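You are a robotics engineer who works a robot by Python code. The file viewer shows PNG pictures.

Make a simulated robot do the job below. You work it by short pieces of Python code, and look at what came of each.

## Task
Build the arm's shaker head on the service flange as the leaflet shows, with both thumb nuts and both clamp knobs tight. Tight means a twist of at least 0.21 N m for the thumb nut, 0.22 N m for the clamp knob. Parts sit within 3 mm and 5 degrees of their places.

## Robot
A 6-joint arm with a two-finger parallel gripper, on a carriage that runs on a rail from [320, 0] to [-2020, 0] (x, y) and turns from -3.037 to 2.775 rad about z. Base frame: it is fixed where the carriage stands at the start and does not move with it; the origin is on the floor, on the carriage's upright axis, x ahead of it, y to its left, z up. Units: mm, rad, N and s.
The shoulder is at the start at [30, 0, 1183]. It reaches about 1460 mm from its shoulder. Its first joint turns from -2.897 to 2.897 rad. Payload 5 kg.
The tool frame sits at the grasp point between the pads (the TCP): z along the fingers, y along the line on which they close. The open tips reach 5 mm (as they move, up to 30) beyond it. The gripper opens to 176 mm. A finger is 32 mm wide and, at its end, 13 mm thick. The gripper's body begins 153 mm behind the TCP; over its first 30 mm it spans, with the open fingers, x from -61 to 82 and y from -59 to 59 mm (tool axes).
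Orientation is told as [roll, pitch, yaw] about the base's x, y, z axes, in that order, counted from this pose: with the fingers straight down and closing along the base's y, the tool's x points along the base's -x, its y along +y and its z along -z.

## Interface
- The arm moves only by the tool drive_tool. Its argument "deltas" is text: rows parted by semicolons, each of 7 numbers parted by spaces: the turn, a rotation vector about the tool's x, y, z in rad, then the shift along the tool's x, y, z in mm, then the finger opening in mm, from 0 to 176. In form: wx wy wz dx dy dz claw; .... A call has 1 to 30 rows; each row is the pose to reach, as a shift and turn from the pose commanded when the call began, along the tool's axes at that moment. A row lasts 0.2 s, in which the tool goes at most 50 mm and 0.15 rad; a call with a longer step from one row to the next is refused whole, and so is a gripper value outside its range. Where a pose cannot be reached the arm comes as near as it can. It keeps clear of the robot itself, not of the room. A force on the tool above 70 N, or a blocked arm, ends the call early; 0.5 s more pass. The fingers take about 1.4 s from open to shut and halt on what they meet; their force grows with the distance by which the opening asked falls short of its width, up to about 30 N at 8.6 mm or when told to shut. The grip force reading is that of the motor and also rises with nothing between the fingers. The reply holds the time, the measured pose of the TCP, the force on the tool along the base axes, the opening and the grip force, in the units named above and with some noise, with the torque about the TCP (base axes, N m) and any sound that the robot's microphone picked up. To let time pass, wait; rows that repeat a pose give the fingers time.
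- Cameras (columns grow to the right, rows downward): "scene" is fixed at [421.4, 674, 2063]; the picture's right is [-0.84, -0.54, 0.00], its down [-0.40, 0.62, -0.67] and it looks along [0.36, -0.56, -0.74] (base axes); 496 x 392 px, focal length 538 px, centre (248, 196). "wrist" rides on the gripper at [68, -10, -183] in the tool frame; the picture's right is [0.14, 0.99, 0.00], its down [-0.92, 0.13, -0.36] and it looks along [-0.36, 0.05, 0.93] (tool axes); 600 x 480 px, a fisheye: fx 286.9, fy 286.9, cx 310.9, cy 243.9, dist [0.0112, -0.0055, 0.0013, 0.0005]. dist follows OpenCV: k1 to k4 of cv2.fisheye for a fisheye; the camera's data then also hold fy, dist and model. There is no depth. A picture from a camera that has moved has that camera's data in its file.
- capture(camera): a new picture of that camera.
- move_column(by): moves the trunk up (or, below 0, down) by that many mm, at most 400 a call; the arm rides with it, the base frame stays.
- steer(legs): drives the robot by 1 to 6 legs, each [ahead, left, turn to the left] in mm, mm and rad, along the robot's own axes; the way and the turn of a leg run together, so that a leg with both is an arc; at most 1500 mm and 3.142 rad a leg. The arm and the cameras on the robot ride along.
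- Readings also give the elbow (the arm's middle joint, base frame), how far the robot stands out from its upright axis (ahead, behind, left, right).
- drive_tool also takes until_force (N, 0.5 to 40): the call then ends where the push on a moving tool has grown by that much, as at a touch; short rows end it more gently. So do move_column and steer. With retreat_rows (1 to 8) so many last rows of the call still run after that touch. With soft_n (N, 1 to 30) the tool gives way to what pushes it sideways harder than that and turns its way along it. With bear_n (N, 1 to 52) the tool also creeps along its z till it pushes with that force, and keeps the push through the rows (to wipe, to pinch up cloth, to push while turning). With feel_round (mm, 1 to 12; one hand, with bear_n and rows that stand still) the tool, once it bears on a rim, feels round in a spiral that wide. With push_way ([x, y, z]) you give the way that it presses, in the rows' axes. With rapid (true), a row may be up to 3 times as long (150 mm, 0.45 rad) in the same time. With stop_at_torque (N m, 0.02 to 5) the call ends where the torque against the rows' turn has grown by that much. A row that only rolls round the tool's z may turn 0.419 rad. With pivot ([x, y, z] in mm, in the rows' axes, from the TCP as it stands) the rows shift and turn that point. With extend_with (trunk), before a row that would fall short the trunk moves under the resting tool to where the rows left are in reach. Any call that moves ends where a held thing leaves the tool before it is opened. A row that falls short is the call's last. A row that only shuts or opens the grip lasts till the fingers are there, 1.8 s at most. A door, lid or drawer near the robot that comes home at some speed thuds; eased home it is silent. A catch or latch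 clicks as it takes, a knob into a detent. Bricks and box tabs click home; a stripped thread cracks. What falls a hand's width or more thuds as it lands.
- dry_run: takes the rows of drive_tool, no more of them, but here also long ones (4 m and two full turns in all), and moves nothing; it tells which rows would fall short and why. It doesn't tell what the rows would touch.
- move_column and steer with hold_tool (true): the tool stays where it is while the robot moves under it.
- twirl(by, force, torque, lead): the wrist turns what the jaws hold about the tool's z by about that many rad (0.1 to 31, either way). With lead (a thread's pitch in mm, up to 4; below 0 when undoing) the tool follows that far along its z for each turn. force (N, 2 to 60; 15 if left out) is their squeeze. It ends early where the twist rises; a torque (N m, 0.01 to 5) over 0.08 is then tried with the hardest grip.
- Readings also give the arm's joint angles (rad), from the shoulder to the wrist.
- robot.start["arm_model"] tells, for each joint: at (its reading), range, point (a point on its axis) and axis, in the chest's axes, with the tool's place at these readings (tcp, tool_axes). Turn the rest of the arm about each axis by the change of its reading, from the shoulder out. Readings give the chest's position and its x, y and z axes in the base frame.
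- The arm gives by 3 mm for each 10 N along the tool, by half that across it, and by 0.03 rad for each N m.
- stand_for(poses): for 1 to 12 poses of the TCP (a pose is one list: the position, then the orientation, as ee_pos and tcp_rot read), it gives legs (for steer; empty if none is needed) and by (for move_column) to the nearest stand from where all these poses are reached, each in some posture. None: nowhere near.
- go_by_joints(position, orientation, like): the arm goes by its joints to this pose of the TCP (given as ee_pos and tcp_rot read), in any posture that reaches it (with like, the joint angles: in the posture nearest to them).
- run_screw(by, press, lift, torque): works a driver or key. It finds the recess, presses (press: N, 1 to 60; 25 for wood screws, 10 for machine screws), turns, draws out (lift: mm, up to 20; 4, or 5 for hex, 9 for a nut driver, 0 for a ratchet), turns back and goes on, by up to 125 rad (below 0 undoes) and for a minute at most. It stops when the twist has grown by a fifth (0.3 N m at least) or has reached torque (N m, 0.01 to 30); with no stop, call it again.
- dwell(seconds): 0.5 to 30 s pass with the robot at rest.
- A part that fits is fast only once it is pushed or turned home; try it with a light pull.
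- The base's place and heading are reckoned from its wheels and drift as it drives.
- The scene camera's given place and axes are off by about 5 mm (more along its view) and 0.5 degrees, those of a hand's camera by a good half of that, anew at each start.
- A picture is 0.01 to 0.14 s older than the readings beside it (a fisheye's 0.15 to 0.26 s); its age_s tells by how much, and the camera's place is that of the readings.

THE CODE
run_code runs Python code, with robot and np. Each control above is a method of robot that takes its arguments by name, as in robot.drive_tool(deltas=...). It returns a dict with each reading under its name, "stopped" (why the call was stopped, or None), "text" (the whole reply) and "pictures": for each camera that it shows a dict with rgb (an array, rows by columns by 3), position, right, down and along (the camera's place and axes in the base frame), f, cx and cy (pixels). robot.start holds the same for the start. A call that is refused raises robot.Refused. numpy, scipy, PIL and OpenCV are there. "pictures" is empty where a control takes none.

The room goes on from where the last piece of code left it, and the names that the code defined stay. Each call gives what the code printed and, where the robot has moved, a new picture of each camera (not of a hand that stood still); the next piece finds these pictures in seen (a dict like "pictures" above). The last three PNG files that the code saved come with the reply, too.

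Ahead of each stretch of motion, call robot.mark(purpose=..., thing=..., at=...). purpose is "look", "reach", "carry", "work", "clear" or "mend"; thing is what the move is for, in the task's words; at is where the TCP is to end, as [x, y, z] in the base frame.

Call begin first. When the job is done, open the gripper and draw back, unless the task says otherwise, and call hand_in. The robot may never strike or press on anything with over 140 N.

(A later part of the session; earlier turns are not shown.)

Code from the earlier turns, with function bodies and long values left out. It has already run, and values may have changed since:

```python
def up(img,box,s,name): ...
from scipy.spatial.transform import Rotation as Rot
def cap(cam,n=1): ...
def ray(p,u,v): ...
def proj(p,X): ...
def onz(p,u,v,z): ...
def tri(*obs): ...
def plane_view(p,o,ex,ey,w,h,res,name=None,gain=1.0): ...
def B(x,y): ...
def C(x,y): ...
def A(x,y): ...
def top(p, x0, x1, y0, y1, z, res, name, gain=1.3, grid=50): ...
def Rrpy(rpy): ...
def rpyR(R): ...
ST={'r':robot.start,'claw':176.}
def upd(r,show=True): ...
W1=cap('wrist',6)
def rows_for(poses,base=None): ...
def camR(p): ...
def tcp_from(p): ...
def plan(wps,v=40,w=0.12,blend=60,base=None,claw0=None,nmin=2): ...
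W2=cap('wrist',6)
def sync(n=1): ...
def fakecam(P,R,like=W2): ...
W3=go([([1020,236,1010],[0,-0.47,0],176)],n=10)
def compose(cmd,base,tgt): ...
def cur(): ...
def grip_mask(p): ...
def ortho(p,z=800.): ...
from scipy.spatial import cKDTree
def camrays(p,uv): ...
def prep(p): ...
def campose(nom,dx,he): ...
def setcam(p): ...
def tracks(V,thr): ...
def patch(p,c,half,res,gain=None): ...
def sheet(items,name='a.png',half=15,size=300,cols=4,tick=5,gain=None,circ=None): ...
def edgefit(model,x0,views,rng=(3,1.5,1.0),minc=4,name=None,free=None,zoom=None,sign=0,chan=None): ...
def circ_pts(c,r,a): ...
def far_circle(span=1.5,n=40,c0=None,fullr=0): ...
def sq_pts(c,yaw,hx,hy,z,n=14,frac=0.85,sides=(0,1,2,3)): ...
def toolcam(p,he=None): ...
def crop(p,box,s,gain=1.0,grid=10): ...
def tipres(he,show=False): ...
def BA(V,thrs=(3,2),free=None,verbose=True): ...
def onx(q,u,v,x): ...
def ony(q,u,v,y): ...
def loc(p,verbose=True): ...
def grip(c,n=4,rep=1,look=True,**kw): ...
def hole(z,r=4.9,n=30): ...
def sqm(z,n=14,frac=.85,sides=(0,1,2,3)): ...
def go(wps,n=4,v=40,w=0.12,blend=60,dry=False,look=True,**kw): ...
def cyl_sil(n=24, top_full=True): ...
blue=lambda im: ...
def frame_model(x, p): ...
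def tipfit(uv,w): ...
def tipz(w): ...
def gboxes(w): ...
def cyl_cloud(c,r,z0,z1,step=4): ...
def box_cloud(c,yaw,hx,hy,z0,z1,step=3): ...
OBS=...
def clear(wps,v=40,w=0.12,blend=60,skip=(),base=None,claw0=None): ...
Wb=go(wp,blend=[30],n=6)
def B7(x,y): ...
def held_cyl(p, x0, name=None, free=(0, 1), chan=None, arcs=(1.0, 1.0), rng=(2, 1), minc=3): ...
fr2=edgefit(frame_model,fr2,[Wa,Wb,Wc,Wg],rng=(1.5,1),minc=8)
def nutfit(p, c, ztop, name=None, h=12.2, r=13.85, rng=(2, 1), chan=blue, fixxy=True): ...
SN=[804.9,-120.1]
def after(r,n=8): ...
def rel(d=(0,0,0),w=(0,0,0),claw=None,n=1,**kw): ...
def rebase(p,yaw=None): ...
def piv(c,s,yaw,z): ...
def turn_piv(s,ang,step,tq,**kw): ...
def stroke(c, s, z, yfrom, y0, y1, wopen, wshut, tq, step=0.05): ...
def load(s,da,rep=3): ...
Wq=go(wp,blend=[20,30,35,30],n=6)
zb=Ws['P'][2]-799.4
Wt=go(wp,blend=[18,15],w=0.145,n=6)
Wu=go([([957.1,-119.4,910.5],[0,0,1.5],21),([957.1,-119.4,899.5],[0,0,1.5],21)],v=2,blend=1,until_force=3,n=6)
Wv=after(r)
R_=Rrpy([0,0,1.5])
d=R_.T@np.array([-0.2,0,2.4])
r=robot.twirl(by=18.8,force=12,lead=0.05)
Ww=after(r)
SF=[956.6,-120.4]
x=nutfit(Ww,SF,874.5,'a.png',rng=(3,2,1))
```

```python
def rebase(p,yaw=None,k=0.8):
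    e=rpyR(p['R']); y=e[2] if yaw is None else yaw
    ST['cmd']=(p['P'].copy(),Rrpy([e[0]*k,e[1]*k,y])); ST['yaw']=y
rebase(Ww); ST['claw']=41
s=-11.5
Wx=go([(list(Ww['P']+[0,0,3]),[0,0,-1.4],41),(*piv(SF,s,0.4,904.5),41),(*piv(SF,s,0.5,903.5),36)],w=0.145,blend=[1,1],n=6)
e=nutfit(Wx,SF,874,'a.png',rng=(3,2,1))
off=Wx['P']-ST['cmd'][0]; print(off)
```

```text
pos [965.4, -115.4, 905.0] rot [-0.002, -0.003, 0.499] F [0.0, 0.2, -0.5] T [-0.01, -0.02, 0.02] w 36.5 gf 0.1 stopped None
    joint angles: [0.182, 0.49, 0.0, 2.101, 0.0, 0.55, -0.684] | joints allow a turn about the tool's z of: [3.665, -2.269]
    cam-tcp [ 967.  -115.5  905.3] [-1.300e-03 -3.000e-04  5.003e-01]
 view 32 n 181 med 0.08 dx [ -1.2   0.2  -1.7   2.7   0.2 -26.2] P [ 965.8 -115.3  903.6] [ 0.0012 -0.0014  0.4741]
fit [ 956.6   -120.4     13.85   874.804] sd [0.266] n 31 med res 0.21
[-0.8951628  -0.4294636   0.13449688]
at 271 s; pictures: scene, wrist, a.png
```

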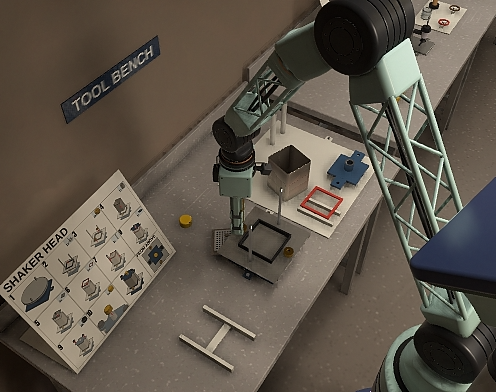

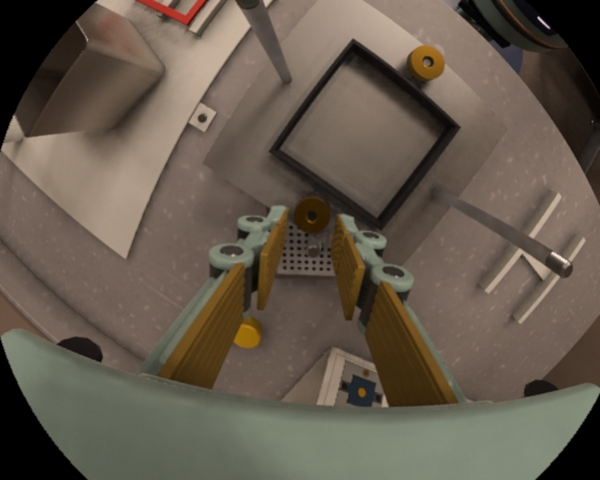

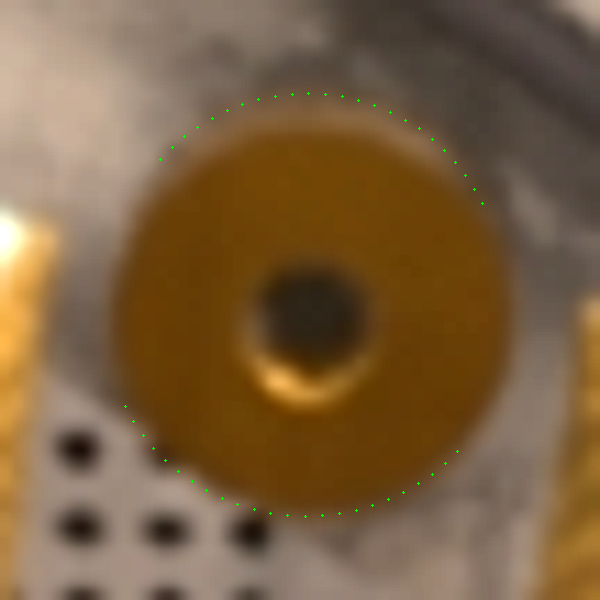

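```python
def go(wps,n=4,v=40,w=0.12,blend=60,dry=False,look=True,hold=0,**kw):
    poses,b=plan(wps,v,w,blend); poses=poses+[poses[-1]]*hold
    assert len(poses)<=30,len(poses)
    rows=rows_for(poses,b)
    if dry: print(len(poses),robot.dry_run(deltas=rows)['text']); return
    r=robot.drive_tool(deltas=rows,**kw); ST['claw']=wps[-1][2]; ST['yaw']=wps[-1][1][2]; upd(r)
    p=sync(n); p['width']=r['gripper_width']
    ST['cmd']=(np.array(wps[-1][0],float),Rrpy(wps[-1][1]))
    if r['stopped'] or kw.get('bear_n') or kw.get('soft_n'):
        m=(ST['pose'][0]+np.array(r['ee_pos']))/2-np.array(r['contact_force'])*[.15,.15,.3]
        PP=[(b[0],b[1])]+[(q[0],q[1]) for q in poses]; best=None
        for (a,Ra),(c,Rc_) in zip(PP[:-1],PP[1:]):
            t=np.clip((m-a)@(c-a)/max((c-a)@(c-a),1e-9),0,1); x=a+t*(c-a); d=np.linalg.norm(x-m)
            if best is None or d<best[0]: best=(d,x,Rc_)
        ST['cmd']=(best[1],best[2]) if r['stopped'] and not kw.get('soft_n') else (m,best[2])
        print('    cmd now',np.round(ST['cmd'][0],1))
    p['cmd']=ST['cmd']
    if look: loc(p)
    return p
robot.mark(purpose='work',thing='tighten the second thumb nut',at=[968,-120,893])
SFc=[SF[0]+0.6,SF[1]+0.5]
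Wy=go([(*piv(SFc,s,0.5,901.5),36),(*piv(SFc,s,0.5,892.5),36)],v=4,blend=1,until_force=3,n=4)
assert not ST['r']['stopped']
grip(10,rep=1,look=False)
r=turn_piv(s,1.05,0.05,0.33); yf=-0.55 if not r['stopped'] else r['tcp_rot'][2]; ST['cmd']=(np.array(piv(SFc,s,yf,892.5)[0]),Rrpy([0,0,yf]))
if not r['stopped']:
    for i in range(5):
        r=stroke(SFc,s,892.5,yf,0.55,-0.55,33,10,0.33); yf=ST['yaw']
        if r['stopped']: break
Wy=sync(8); loc(Wy); x=nutfit(Wy,SF,873,'a.png',rng=(2,1))
```

```text
pos [968.4, -113.8, 893.7] rot [-0.001, -0.001, 0.497] F [1.0, -0.3, -0.7] T [0.04, 0.04, 0.0] w 36.5 gf 0.0 stopped None
    joint angles: [0.182, 0.506, 0.0, 2.103, 0.0, 0.531, -0.681] | joints allow a turn about the tool's z of: [3.665, -2.269]
    cam-tcp [ 968.8 -115.4  892.9] [ 0.001  -0.0026  0.4977]
 view 33 n 181 med 0.08 dx [-1.5 -0.1  1.6 -0.1  1.6 -0.3] P [ 967.3 -115.5  894.5] [ 0.0017 -0.0011  0.4974]
pos [966.6, -114.4, 894.3] rot [0.001, 0.0, 0.496] F [-1.5, 3.3, -0.4] T [0.03, 0.0, -0.01] w 27.3 gf 28.8 stopped None
    mean force: [-0.92, 2.01, 0.19] | joint angles: [0.18, 0.506, 0.0, 2.105, 0.002, 0.531, -0.679] | joints allow a turn about the tool's z of: [3.665, -2.269]
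pos [966.8, -127.1, 893.2] rot [0.001, -0.004, -0.548] F [2.5, 0.0, -0.8] T [0.01, -0.02, 0.0] w 27.3 gf 29.5 stopped None
    joint angles: [0.199, 0.506, 0.0, 2.103, 0.002, 0.529, 0.347] | joints allow a turn about the tool's z of: [2.618, -3.316]
  turned 1.044 torque about axis 0.015
pos [965.9, -113.9, 893.3] rot [-0.003, -0.002, 0.554] F [-1.7, 2.0, -0.7] T [-0.03, -0.01, -0.03] w 27.3 gf 29.7 stopped None
    mean force: [-0.25, 0.87, 0.37] | joint angles: [0.178, 0.504, 0.0, 2.11, -0.007, 0.525, -0.728] | joints allow a turn about the tool's z of: [3.665, -2.269]
pos [965.1, -125.8, 892.7] rot [0.0, 0.002, -0.55] F [-2.8, 1.6, -0.3] T [0.11, 0.01, 0.01] w 27.3 gf 29.6 stopped None
    joint angles: [0.197, 0.51, 0.0, 2.1, -0.003, 0.536, 0.351] | joints allow a turn about the tool's z of: [2.618, -3.316]
  turned 1.104 torque about axis 0.009
pos [965.9, -112.9, 893.3] rot [-0.002, 0.004, 0.55] F [-2.6, 4.3, 0.3] T [0.11, 0.04, -0.06] w 27.3 gf 30.1 stopped None
    mean force: [-0.72, 1.36, 0.03] | joint angles: [0.176, 0.508, 0.0, 2.105, -0.009, 0.532, -0.721] | joints allow a turn about the tool's z of: [3.665, -2.269]
pos [966.3, -126.1, 892.8] rot [0.001, 0.004, -0.552] F [1.0, -2.2, 0.0] T [0.02, 0.02, 0.0] w 27.3 gf 29.4 stopped None
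    joint angles: [0.199, 0.51, 0.0, 2.1, 0.003, 0.536, 0.347] | joints allow a turn about the tool's z of: [2.618, -3.316]
  turned 1.102 torque about axis -0.016
pos [964.3, -113.9, 891.5] rot [-0.002, 0.001, 0.546] F [-1.8, 1.7, -0.1] T [0.05, -0.04, 0.03] w 27.3 gf 29.9 stopped None
    mean force: [-0.75, 1.09, 0.24] | joint angles: [0.178, 0.506, 0.0, 2.108, -0.005, 0.527, -0.723] | joints allow a turn about the tool's z of: [3.665, -2.269]
pos [966.8, -125.4, 892.3] rot [0.001, 0.002, -0.547] F [-2.0, 1.5, 0.2] T [-0.02, -0.02, -0.03] w 27.3 gf 29.6 stopped None
    joint angles: [0.199, 0.51, 0.0, 2.101, 0.005, 0.532, 0.339] | joints allow a turn about the tool's z of: [2.618, -3.316]
  turned 1.093 torque about axis -0.027
pos [964.4, -112.6, 893.6] rot [0.002, 0.005, 0.548] F [-2.7, 2.7, -0.7] T [0.08, 0.03, -0.02] w 27.3 gf 29.6 stopped None
    mean force: [-0.96, 0.97, 0.2] | joint angles: [0.18, 0.506, 0.0, 2.105, -0.003, 0.532, -0.728] | joints allow a turn about the tool's z of: [3.665, -2.269]
pos [965.1, -125.6, 891.6] rot [-0.002, 0.007, -0.546] F [-2.7, 2.0, 0.2] T [0.15, 0.13, 0.01] w 27.3 gf 29.5 stopped None
    joint angles: [0.199, 0.51, 0.0, 2.098, 0.003, 0.541, 0.344] | joints allow a turn about the tool's z of: [2.618, -3.316]
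  turned 1.094 torque about axis 0.014
pos [965.2, -114.7, 892.7] rot [-0.001, 0.002, 0.546] F [-4.0, 3.2, 0.9] T [0.04, 0.02, -0.03] w 27.3 gf 29.6 stopped None
    mean force: [-1.63, 1.57, 0.21] | joint angles: [0.178, 0.504, 0.0, 2.108, -0.009, 0.527, -0.719] | joints allow a turn about the tool's z of: [3.665, -2.269]
pos [964.5, -125.8, 892.1] rot [0.001, 0.004, -0.554] F [-3.0, 5.9, 0.3] T [0.18, 0.05, -0.01] w 27.3 gf 29.8 stopped None
    joint angles: [0.199, 0.508, 0.0, 2.101, 0.002, 0.536, 0.349] | joints allow a turn about the tool's z of: [2.618, -3.316]
  turned 1.100 torque about axis 0.030
    cam-tcp [ 965.6 -126.2  892.3] [ 0.0011  0.0038 -0.551 ]
 view 34 n 142 med 0.09 dx [-0.   0.7  0.3  1.5 -0.  24.9] P [ 965.6 -125.6  892.6] [ 0.0024  0.0046 -0.5261]
fit [ 956.6   -120.4     13.85   872.995] sd [0.322] n 30 med res 0.21
at 317 s; pictures: scene, wrist, a.png
```

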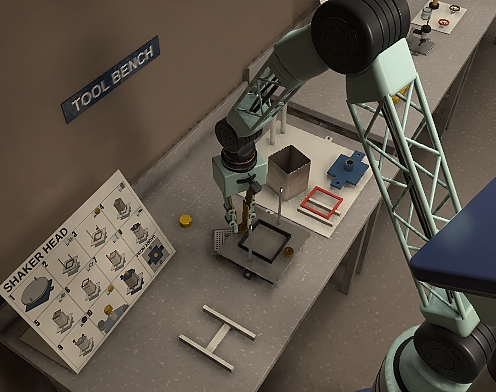

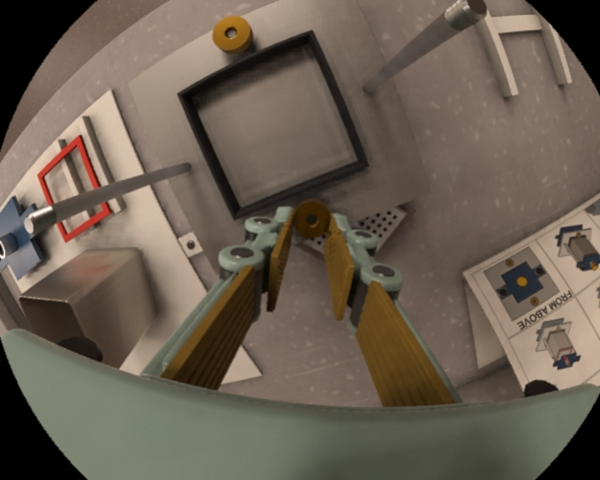

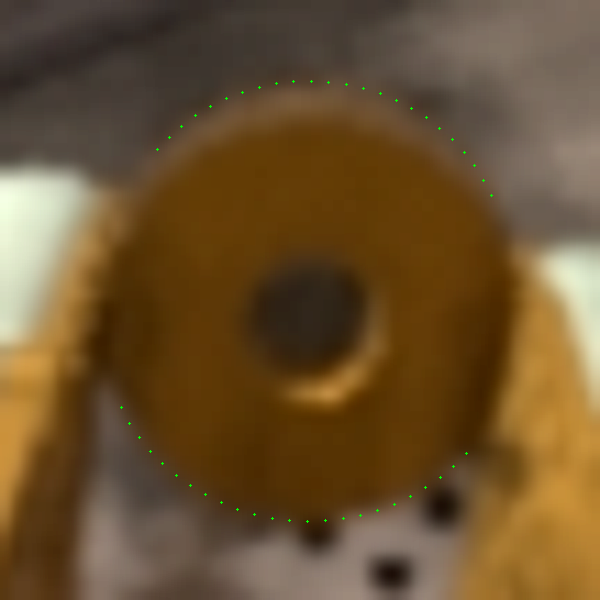

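```python
SFc=[SFc[0]-0.2,SFc[1]+0.3]
for i in range(4):
    r=stroke(SFc,s,892.5,yf,0.55,-0.55,33,10,0.35); yf=ST['yaw']
    if r['stopped']: break
Wy=sync(8); loc(Wy); x=nutfit(Wy,SF,873,'a.png',rng=(2,1))
```

```text
pos [965.8, -113.6, 893.5] rot [-0.005, 0.003, 0.552] F [-1.7, 1.2, -1.0] T [0.03, 0.02, -0.01] w 27.3 gf 29.4 stopped None
    mean force: [-0.7, 0.32, -0.09] | joint angles: [0.176, 0.506, 0.0, 2.107, -0.01, 0.531, -0.723] | joints allow a turn about the tool's z of: [3.665, -2.269]
pos [966.1, -122.6, 893.6] rot [0.0, -0.003, -0.206] F [0.3, 0.8, 0.1] T [0.02, 0.0, -0.03] w 27.3 gf 29.4 stopped stopped in row 16: the torque grew by the amount asked; the commanded pose is now the measured one
    joint angles: [0.192, 0.508, 0.0, 2.103, 0.002, 0.529, 0.01] | joints allow a turn about the tool's z of: [2.967, -2.967]
  turned 0.758 torque about axis -0.020
    cam-tcp [ 968.5 -122.4  893. ] [ 0.0011 -0.0028 -0.204 ]
 view 35 n 142 med 0.09 dx [-1.1 -0.  -0.2  0.8 -0.2 -1.8] P [ 967.3 -122.4  892.8] [ 0.0018 -0.0029 -0.2058]
fit [ 956.6   -120.4     13.85   873.043] sd [0.298] n 31 med res 0.26
at 326 s; pictures: scene, wrist, a.png
```

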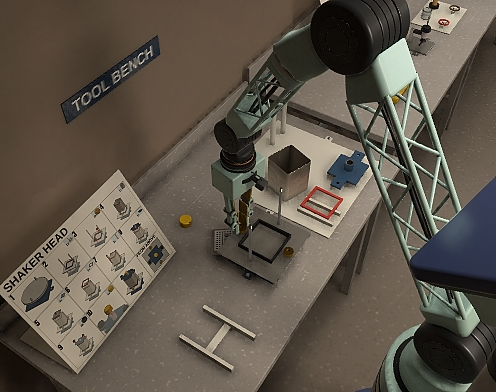

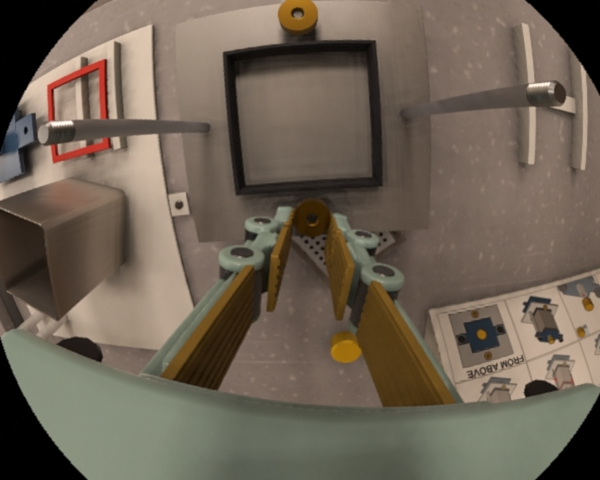

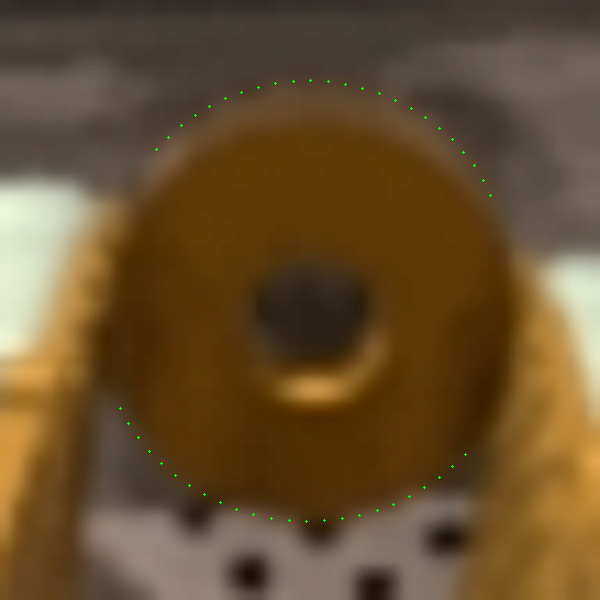

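```python
r=turn_piv(s,0.2,0.01,0.38)
Wz=sync(6); loc(Wz)
# canister from earlier views
CV=[W1,W2,Wb,Wq]
sheet([(p,[955,-381,930],85) for p in CV],size=600,cols=2,tick=10)
```

```text
pos [966.1, -123.0, 893.6] rot [-0.002, -0.006, -0.241] F [-0.2, 0.3, -0.1] T [-0.02, 0.01, -0.06] w 27.5 gf 29.7 stopped stopped in row 6: the torque grew by the amount asked; the commanded pose is now the measured one
    joint angles: [0.192, 0.508, 0.0, 2.101, -0.002, 0.529, 0.045] | joints allow a turn about the tool's z of: [2.967, -2.967]
  turned 0.035 torque about axis -0.057
    cam-tcp [ 969.3 -122.5  892.7] [ 1.000e-04 -3.000e-03 -2.391e-01]
 view 36 n 132 med 0.09 dx [-1.8 -0.3  0.1  0.5  0.4  0.2] P [ 967.4 -122.8  892.8] [ 0.0005 -0.0024 -0.239 ]
at 328 s; pictures: scene, wrist, a.png
```

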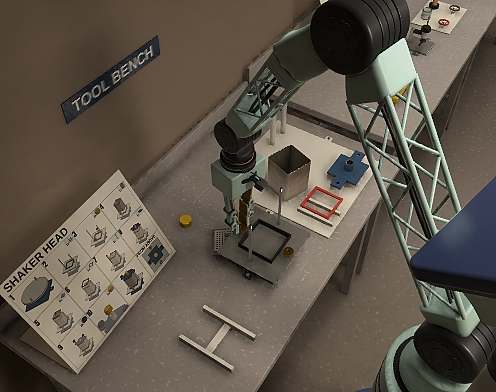

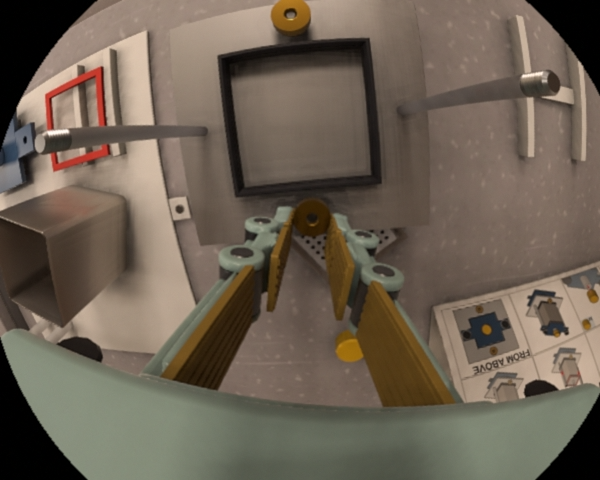

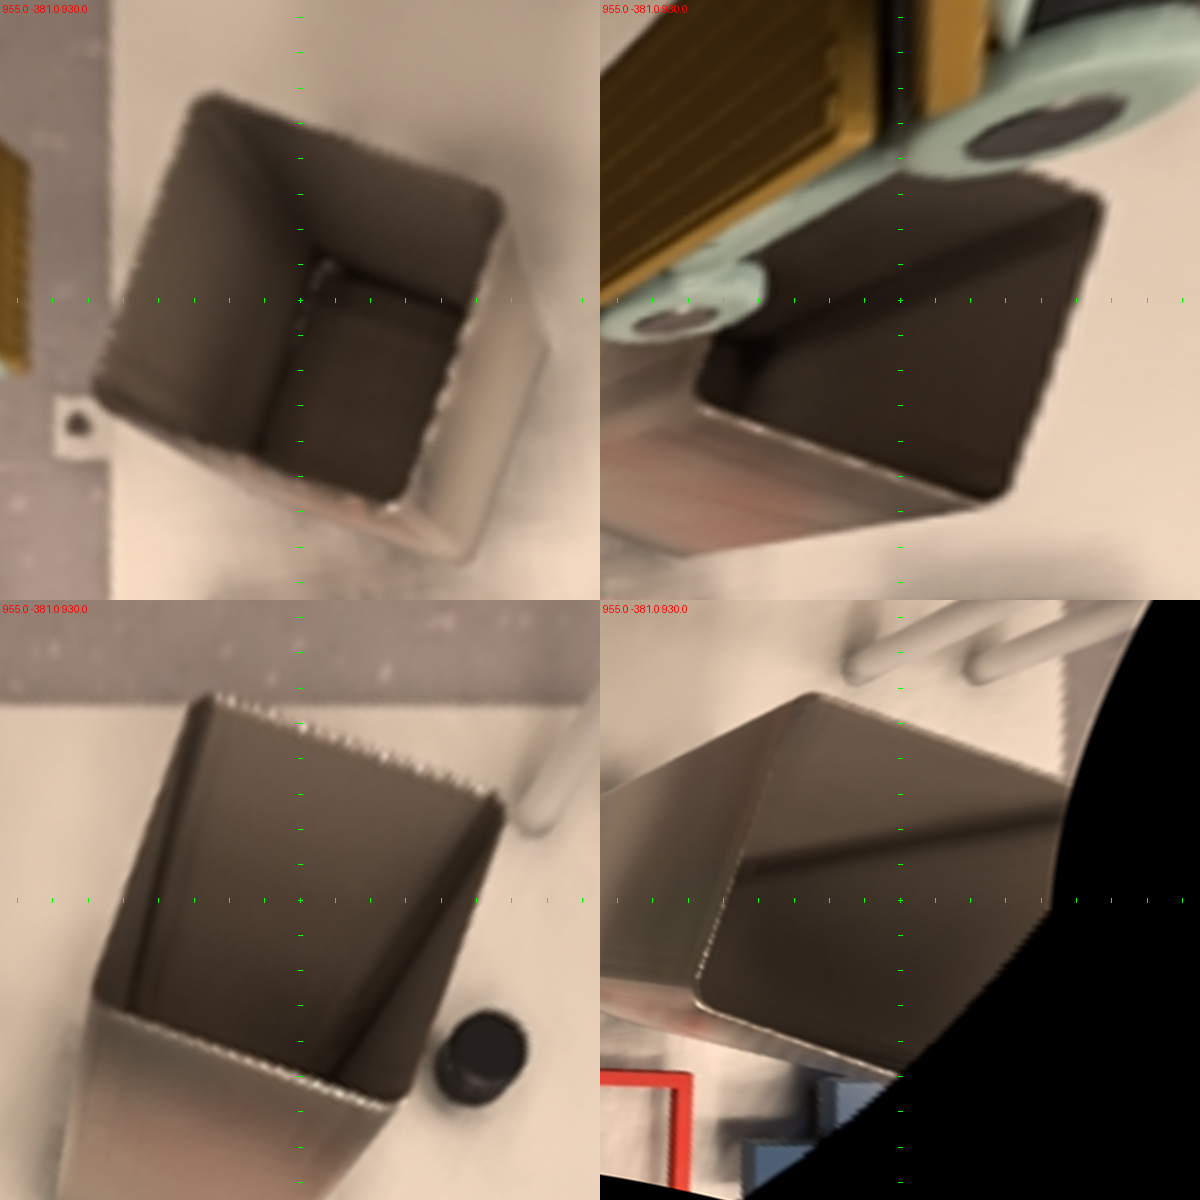

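```python
def far_sq(x,p):
    Xs=[];X2s=[]; d=p['position'][:2]-x[:2]; c,s_=np.cos(x[2]),np.sin(x[2]); dl=[d[0]*c+d[1]*s_,-d[0]*s_+d[1]*c]; out=[dl[0]>40,dl[1]>40,dl[0]<-40,dl[1]<-40]
    return sq_pts(x[:2],x[2],x[3],x[4],x[5],14,.8,[k for k in range(4) if not out[k]])
CAN=edgefit(far_sq,[954.7,-380.7,-0.345,47.3,47.3,930],[W1,W2,Wb,Wz],rng=(2,1),minc=8,name='a.png')
SV=[W2,W3,Wq,Ww,Wx,Wt]
sheet([(p,[992,-98,818],70) for p in SV],'b.png',size=500,cols=3,tick=10)
```

```text
fit [ 9.69532e+02 -3.85830e+02 -3.37000e-01  3.24320e+01  4.77880e+01
  9.29476e+02] sd [1.0237e+01 3.6430e+00 4.0000e-03 1.0931e+01 1.0100e-01 2.5700e-01] n 96 med res 0.11
at 328 s; pictures: a.png, b.png
```

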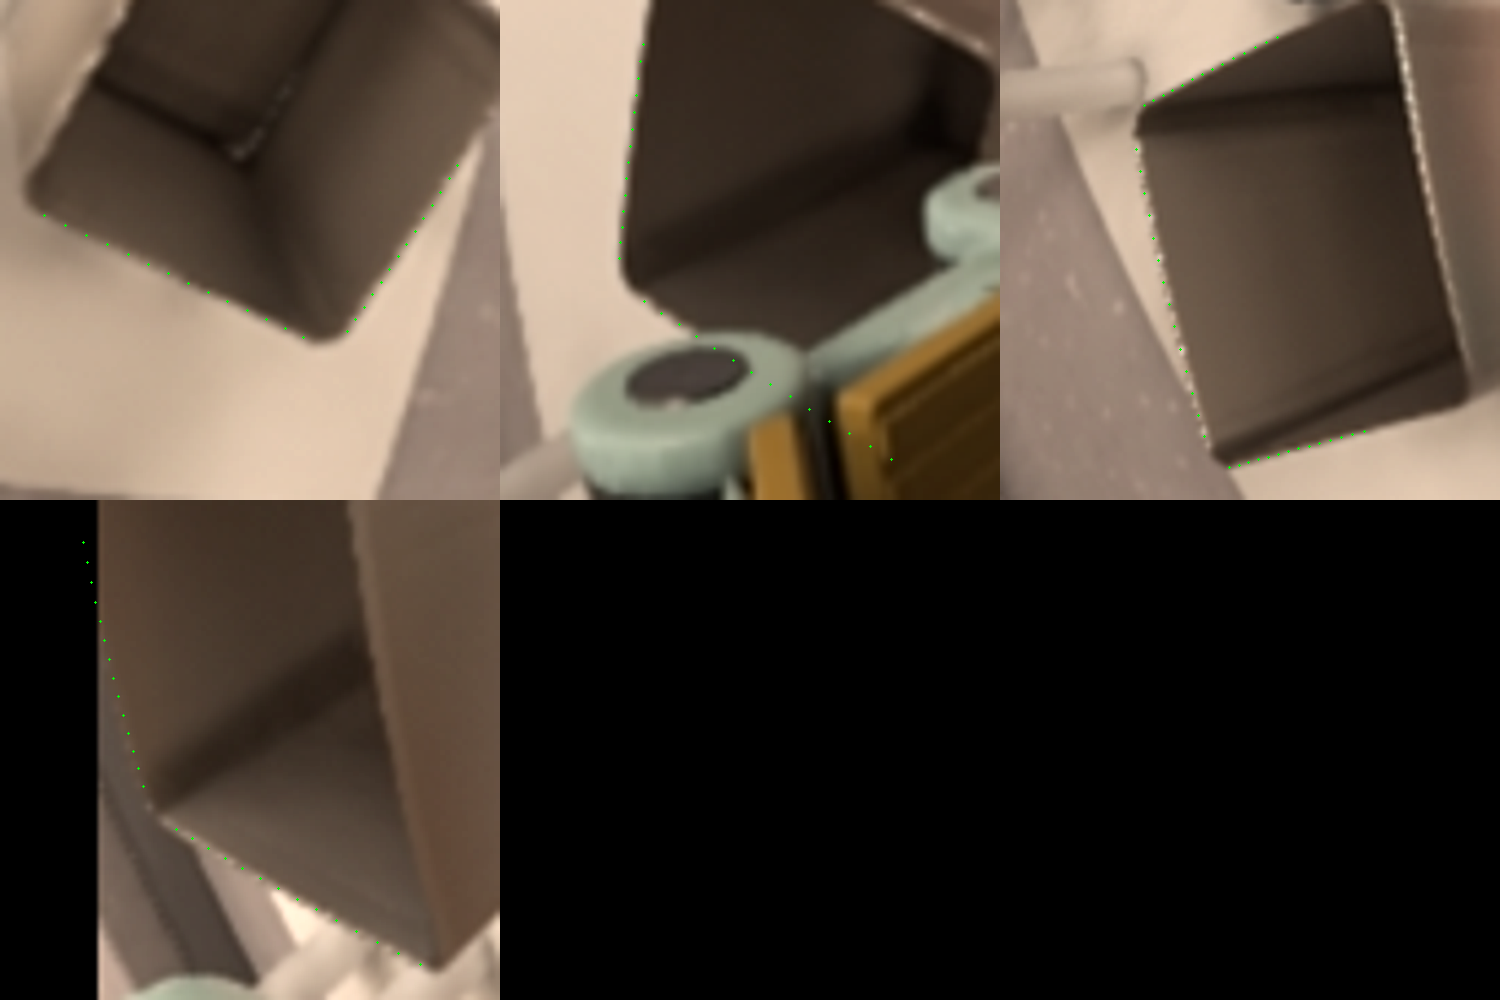

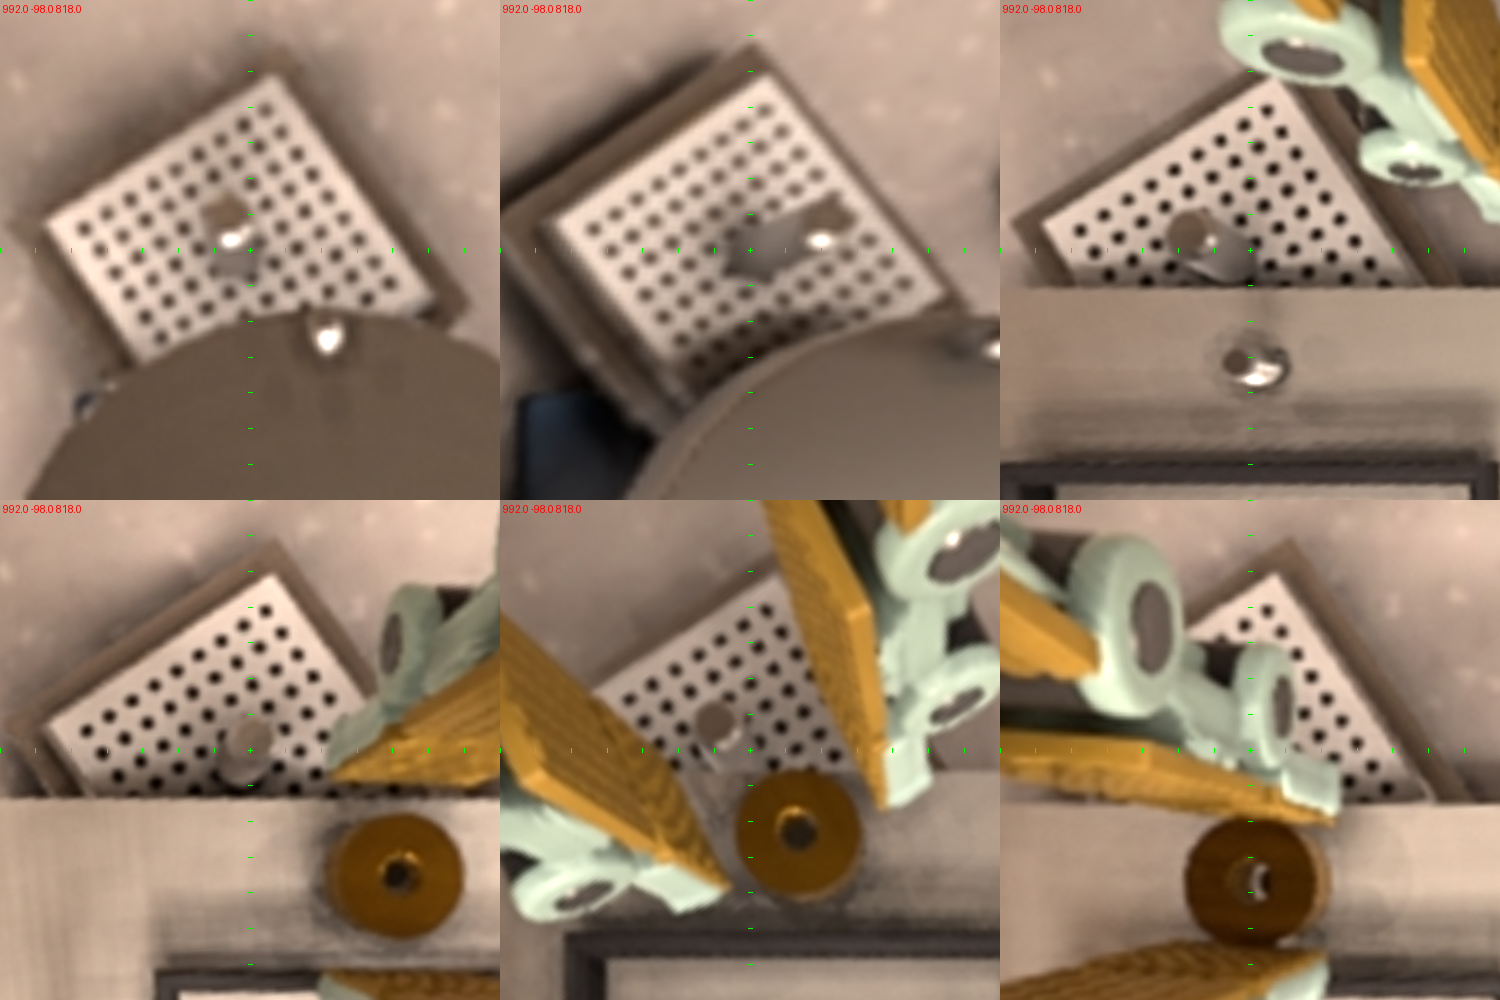

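```python
rebase(Wz); P0=Wz['P']
OBS['can']=box_cloud([955,-380.75],-0.337,47.8,47.8,802,929.5); OBS.pop('stud')
OBS['nut1']=cyl_cloud(SN,14,858,874); OBS['nut2']=cyl_cloud(SF,14,858,874)
wp=[([P0[0],P0[1],935],[0,0,-0.24],36),([965,-250,985],[0,0,-0.3],110),([955,-380.75,985],[0,0,-0.337],125),([955,-380.75,962],[0,0,-0.337],125)]
clear(wp,blend=[20,50,15],claw0=36)
robot.mark(purpose='clear',thing='second thumb nut',at=[P0[0],P0[1],935])
grip(36,look=False)
robot.mark(purpose='reach',thing='canister',at=[955,-380.7,926])
A1=go(wp,blend=[20,50,15],n=6,hold=1)
def top_sq(x,p): return sq_pts(x[:2],x[2],x[3],x[3],x[4],14,.8)
c_=edgefit(top_sq,[955,-380.75,-0.337,47.6,929.5],[A1],rng=(3,1.5,1),minc=6,name='a.png',free=[0,1,2,3])
```

```text
11 rows {'rodR': (np.float64(47.4), 'row', 0, 'box', 6), 'rodL': (np.float64(40.7), 'row', 0, 'box', 6), 'plate': (np.float64(7.3), 'row', 0, 'box', 0), 'frame': (np.float64(9.7), 'row', 0, 'box', 3), 'can': (np.float64(18.2), 'row', 10, 'box', 0), 'sieve': (np.float64(47.3), 'row', 0, 'box', 3), 'nut2': (np.float64(3.7), 'row', 0, 'box', 3)}
pos [966.2, -123.0, 893.6] rot [-0.002, -0.006, -0.241] F [0.0, 0.2, 0.1] T [-0.02, -0.01, 0.0] w 36.8 gf 0.0 stopped None
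    mean force: [0.15, 0.04, -0.16] | joint angles: [0.192, 0.508, 0.0, 2.101, -0.002, 0.529, 0.045] | joints allow a turn about the tool's z of: [2.967, -2.967]
pos [956.0, -379.9, 961.5] rot [-0.005, -0.002, -0.344] F [0.1, 0.9, 0.3] T [0.01, -0.02, 0.01] w 125.2 gf 0.1 stopped None
    joint angles: [0.553, 0.518, 0.0, 1.862, -0.007, 0.759, -0.208] | joints allow a turn about the tool's z of: [3.142, -2.793]
    cam-tcp [ 957.1 -379.3  962.2] [-0.0029  0.0007 -0.3414]
 view 37 n 159 med 0.09 dx [-1.8 -0.6 -0.3  0.  -0.4  0.6] P [ 955.3 -379.9  961.9] [-2.700e-03  2.000e-04 -3.408e-01]
fit [ 9.56063e+02 -3.80881e+02 -3.39000e-01  4.78620e+01  9.29500e+02] sd [0.084 0.087 0.002 0.063] n 51 med res 0.19
at 332 s; pictures: scene, wrist, a.png
```

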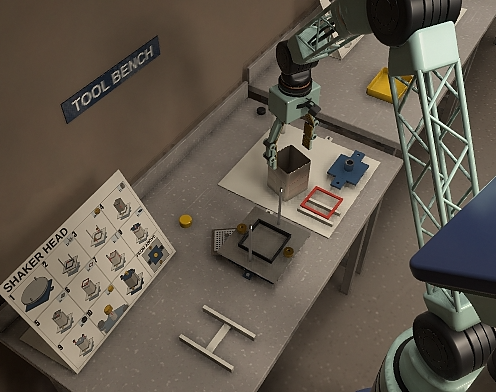

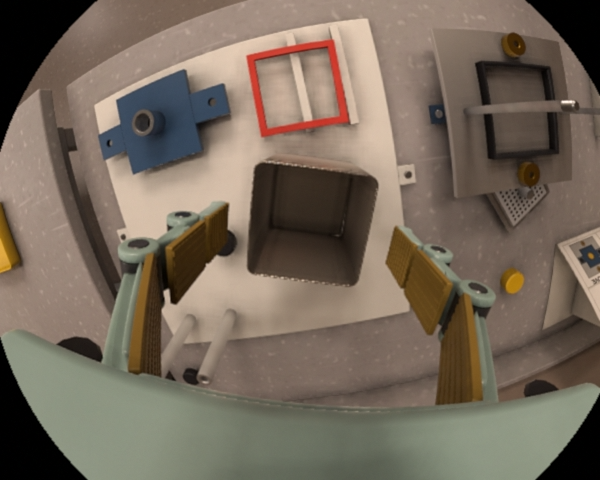

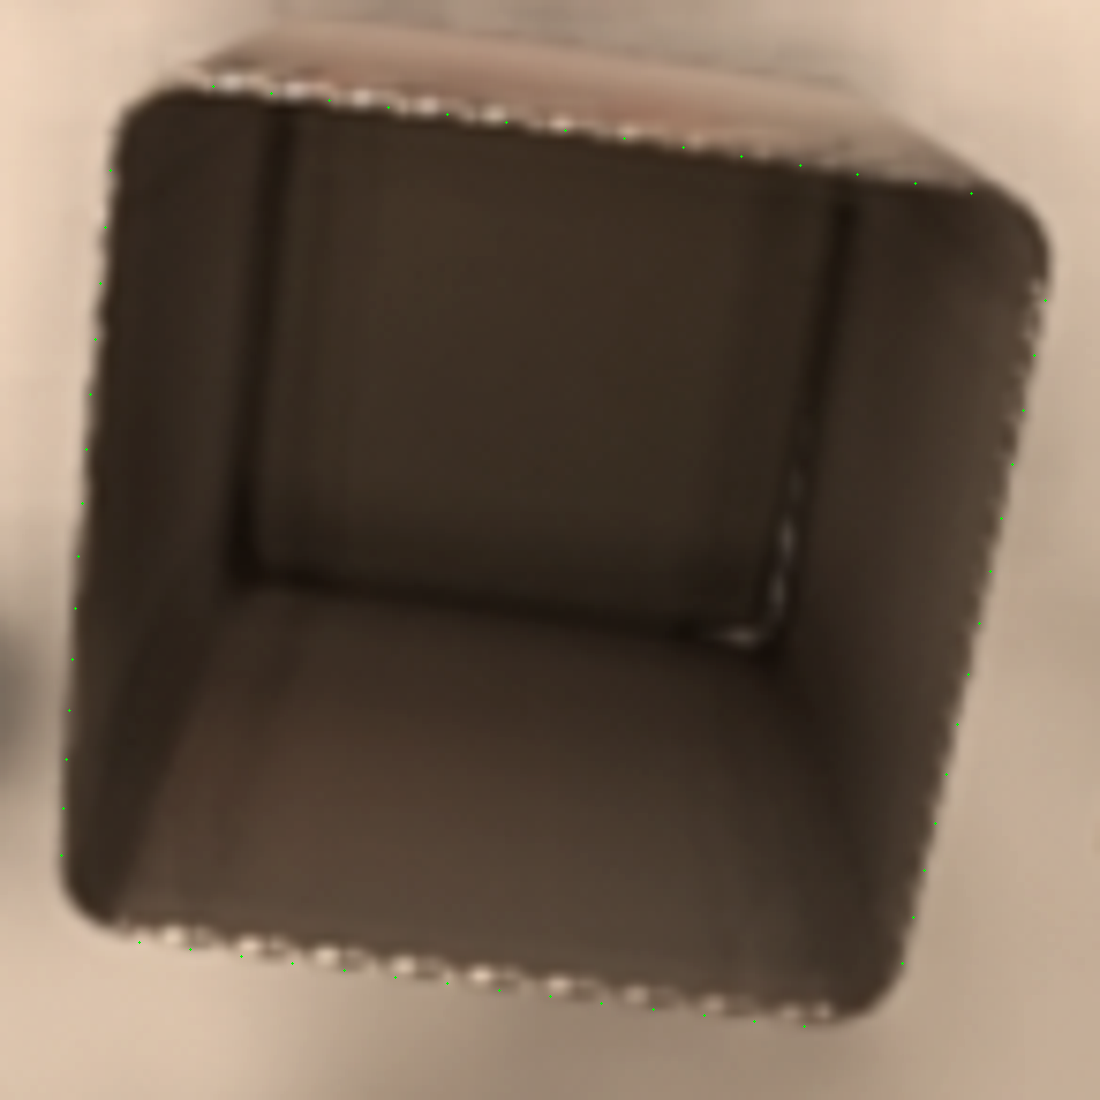

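```python
A2=go([([955.1,-381.5,923],[0.002,0,-0.335],112)],v=14,n=4)
A3=grip(80,rep=2); loc(A3)
assert 92<ST['r']['gripper_width']<98
zb_can=A3['P'][2]-801.5; print('bottom below tcp',zb_can)
def held_clear(wps,cloud,v=40,w=0.12,blend=60,skip=()):
    poses,b=plan(wps,v,w,blend); out={}
    PP=[(b[0],b[1],0)]+poses; fine=[]
    for A_,B_ in zip(PP[:-1],PP[1:]):
        rv=Rot.from_matrix(A_[1].T@B_[1]).as_rotvec()
        for t in (.33,.66,1): fine.append((A_[0]+t*(B_[0]-A_[0]),A_[1]@Rot.from_rotvec(rv*t).as_matrix()))
    for k,X in OBS.items():
        if k in skip: continue
        T=cKDTree(X); ds=[T.query(P+cloud@R.T)[0].min() for P,R in fine]
        if min(ds)<50: out[k]=(round(min(ds),1),int(np.argmin(ds))//3)
    print('held',out)
OBS.pop('can')
cloud=box_cloud([0,0],0,47.8,47.8,zb_can-128,zb_can)
zt_=871.2+zb_can
wp=[([955.1,-381.5,zt_+25],[0,0,-0.45],80),([985,-200,zt_+30],[0,0,-1.4],80),([975,-121,zt_+28],[0,0,-1.573],80),([880.3,-121.5,zt_+26],[0,0,-1.573],80),([880.3,-121.5,zt_+7],[0,0,-1.573],80)]
bl=[45,40,40,15]
clear(wp,blend=bl,claw0=96); held_clear(wp,cloud,blend=bl)
```

```text
pos [954.1, -379.5, 923.8] rot [0.0, 0.001, -0.335] F [-0.1, -0.3, -0.1] T [0.02, 0.0, 0.02] w 112.2 gf 0.1 stopped None
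    joint angles: [0.557, 0.559, 0.0, 1.89, 0.0, 0.693, -0.223] | joints allow a turn about the tool's z of: [3.142, -2.793]
    cam-tcp [ 955.  -380.8  923.6] [-2.000e-04  1.000e-04 -3.321e-01]
 view 38 n 124 med 0.09 dx [-1.1  0.2  1.2  1.6  1.2 -0.6] P [ 954.  -380.6  924.8] [ 0.0009  0.0017 -0.3327]
pos [954.1, -379.4, 924.1] rot [0.0, 0.001, -0.333] F [-0.1, 0.3, 0.9] T [0.07, 0.06, 0.02] w 95.9 gf 29.4 stopped None
    mean force: [0.09, -0.14, 0.05] | joint angles: [0.557, 0.559, 0.0, 1.89, 0.0, 0.693, -0.225] | joints allow a turn about the tool's z of: [3.142, -2.793]
    cam-tcp [ 955.1 -380.6  923.9] [-1.000e-04 -2.000e-04 -3.319e-01]
 view 39 n 144 med 0.09 dx [-1.   0.3 -0.5  1.4  0.2 -0.7] P [ 954.1 -380.3  923.4] [ 0.0011  0.0005 -0.3326]
bottom below tcp 121.90124944893921
17 rows {'rodR': (np.float64(30.8), 'row', 10, 'box', 4), 'rodL': (np.float64(54.7), 'row', 13, 'box', 4)}
held {'rodR': (np.float64(23.4), 15), 'rodL': (np.float64(24.7), 14), 'plate': (np.float64(40.3), 14), 'frame': (np.float64(8.8), 16), 'nut1': (np.float64(14.3), 16), 'nut2': (np.float64(15.2), 16)}
at 334 s; pictures: scene, wrist
```

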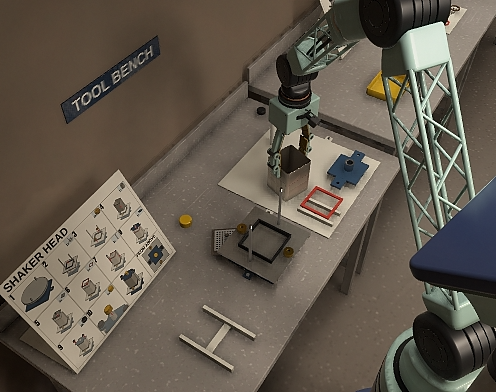

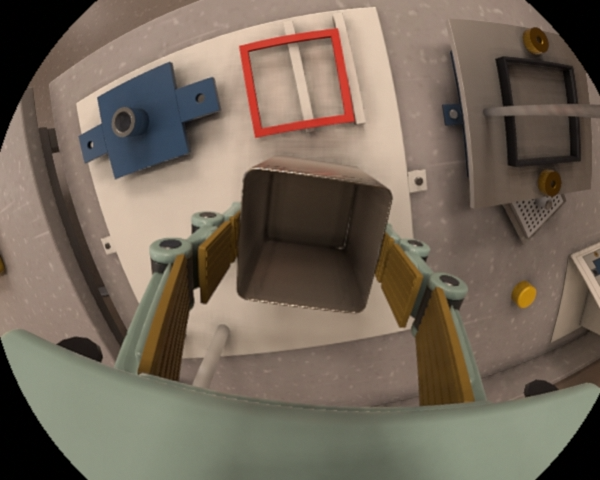

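```python
robot.mark(purpose='carry',thing='canister into the socket',at=[880.6,-120.7,980])
A4=go(wp,blend=bl,n=8,hold=1,v=36)
def held_sq(p,x0,free,name=None,sides=(0,1,2,3),frac=.8,rng=(2,1),sign=0,minc=5,chan=None,n=14):
    q=toolcam(p); return edgefit(lambda x,_:sq_pts(x[:2],x[2],x[3],x[4],x[5],n,frac,sides),x0,[q],rng=rng,free=list(free),name=name,minc=minc,sign=sign,chan=chan)
zr=A3['P'][2]-929.5
c3=held_sq(A3,[-1,0,0,47.5,47.5,zr],[0,1,2,3,4]); c4=held_sq(A4,[-1,0,0,47.5,47.5,zr],[0,1,2,3,4],name='a.png')
print('top',A4['P']+A4['R']@[c4[0],c4[1],zr],'bottom',A4['P']+A4['R']@[c4[0],c4[1],zb_can],'yaw',rpyR(A4['R'])[2]-c4[2])
fr3=edgefit(frame_model,fr2,[Wz,Ww,Wt,A1],rng=(1.5,1),minc=8)
crop(A4,(210,110,420,330),5,1.6).save('b.png')
```

```text
pos [879.8, -120.1, 1001.6] rot [-0.001, -0.002, -1.57] F [0.3, 0.0, -6.2] T [0.0, -0.02, 0.01] w 95.9 gf 29.4 stopped None
    joint angles: [0.216, 0.276, 0.0, 2.196, -0.003, 0.67, 1.354] | joints allow a turn about the tool's z of: [1.571, -4.363]
    cam-tcp [ 882.3 -119.  1002.2] [ 1.3000e-03 -2.4000e-03 -1.5685e+00]
 view 40 n 193 med 0.10 dx [-0.9  0.3 -1.6  0.1  3.9 -1.7] P [ 881.4 -118.7 1000.6] [-0.0026 -0.0023 -1.5702]
fit [-7.7500e-01  2.1900e-01  7.0000e-03  4.6642e+01  4.7984e+01 -6.0990e+00] sd [0.085 0.076 0.002 0.085 0.076] n 49 med res 0.21
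fit [-8.5600e-01 -4.4200e-01  8.0000e-03  4.8006e+01  4.6772e+01 -6.0990e+00] sd [0.081 0.055 0.002 0.081 0.056] n 54 med res 0.13
top [ 880.98281012 -119.52126026 1006.69837044] bottom [ 880.6502137  -119.81747996  878.69914531] yaw -1.5783222512026625
fit [ 8.81059e+02 -1.21133e+02 -1.00000e-03  5.38870e+01  8.58024e+02
  8.71700e+02] sd [0.063 0.05  0.001 0.06  0.25  0.195] n 183 med res 0.17
at 339 s; pictures: scene, wrist, a.png, b.png
```

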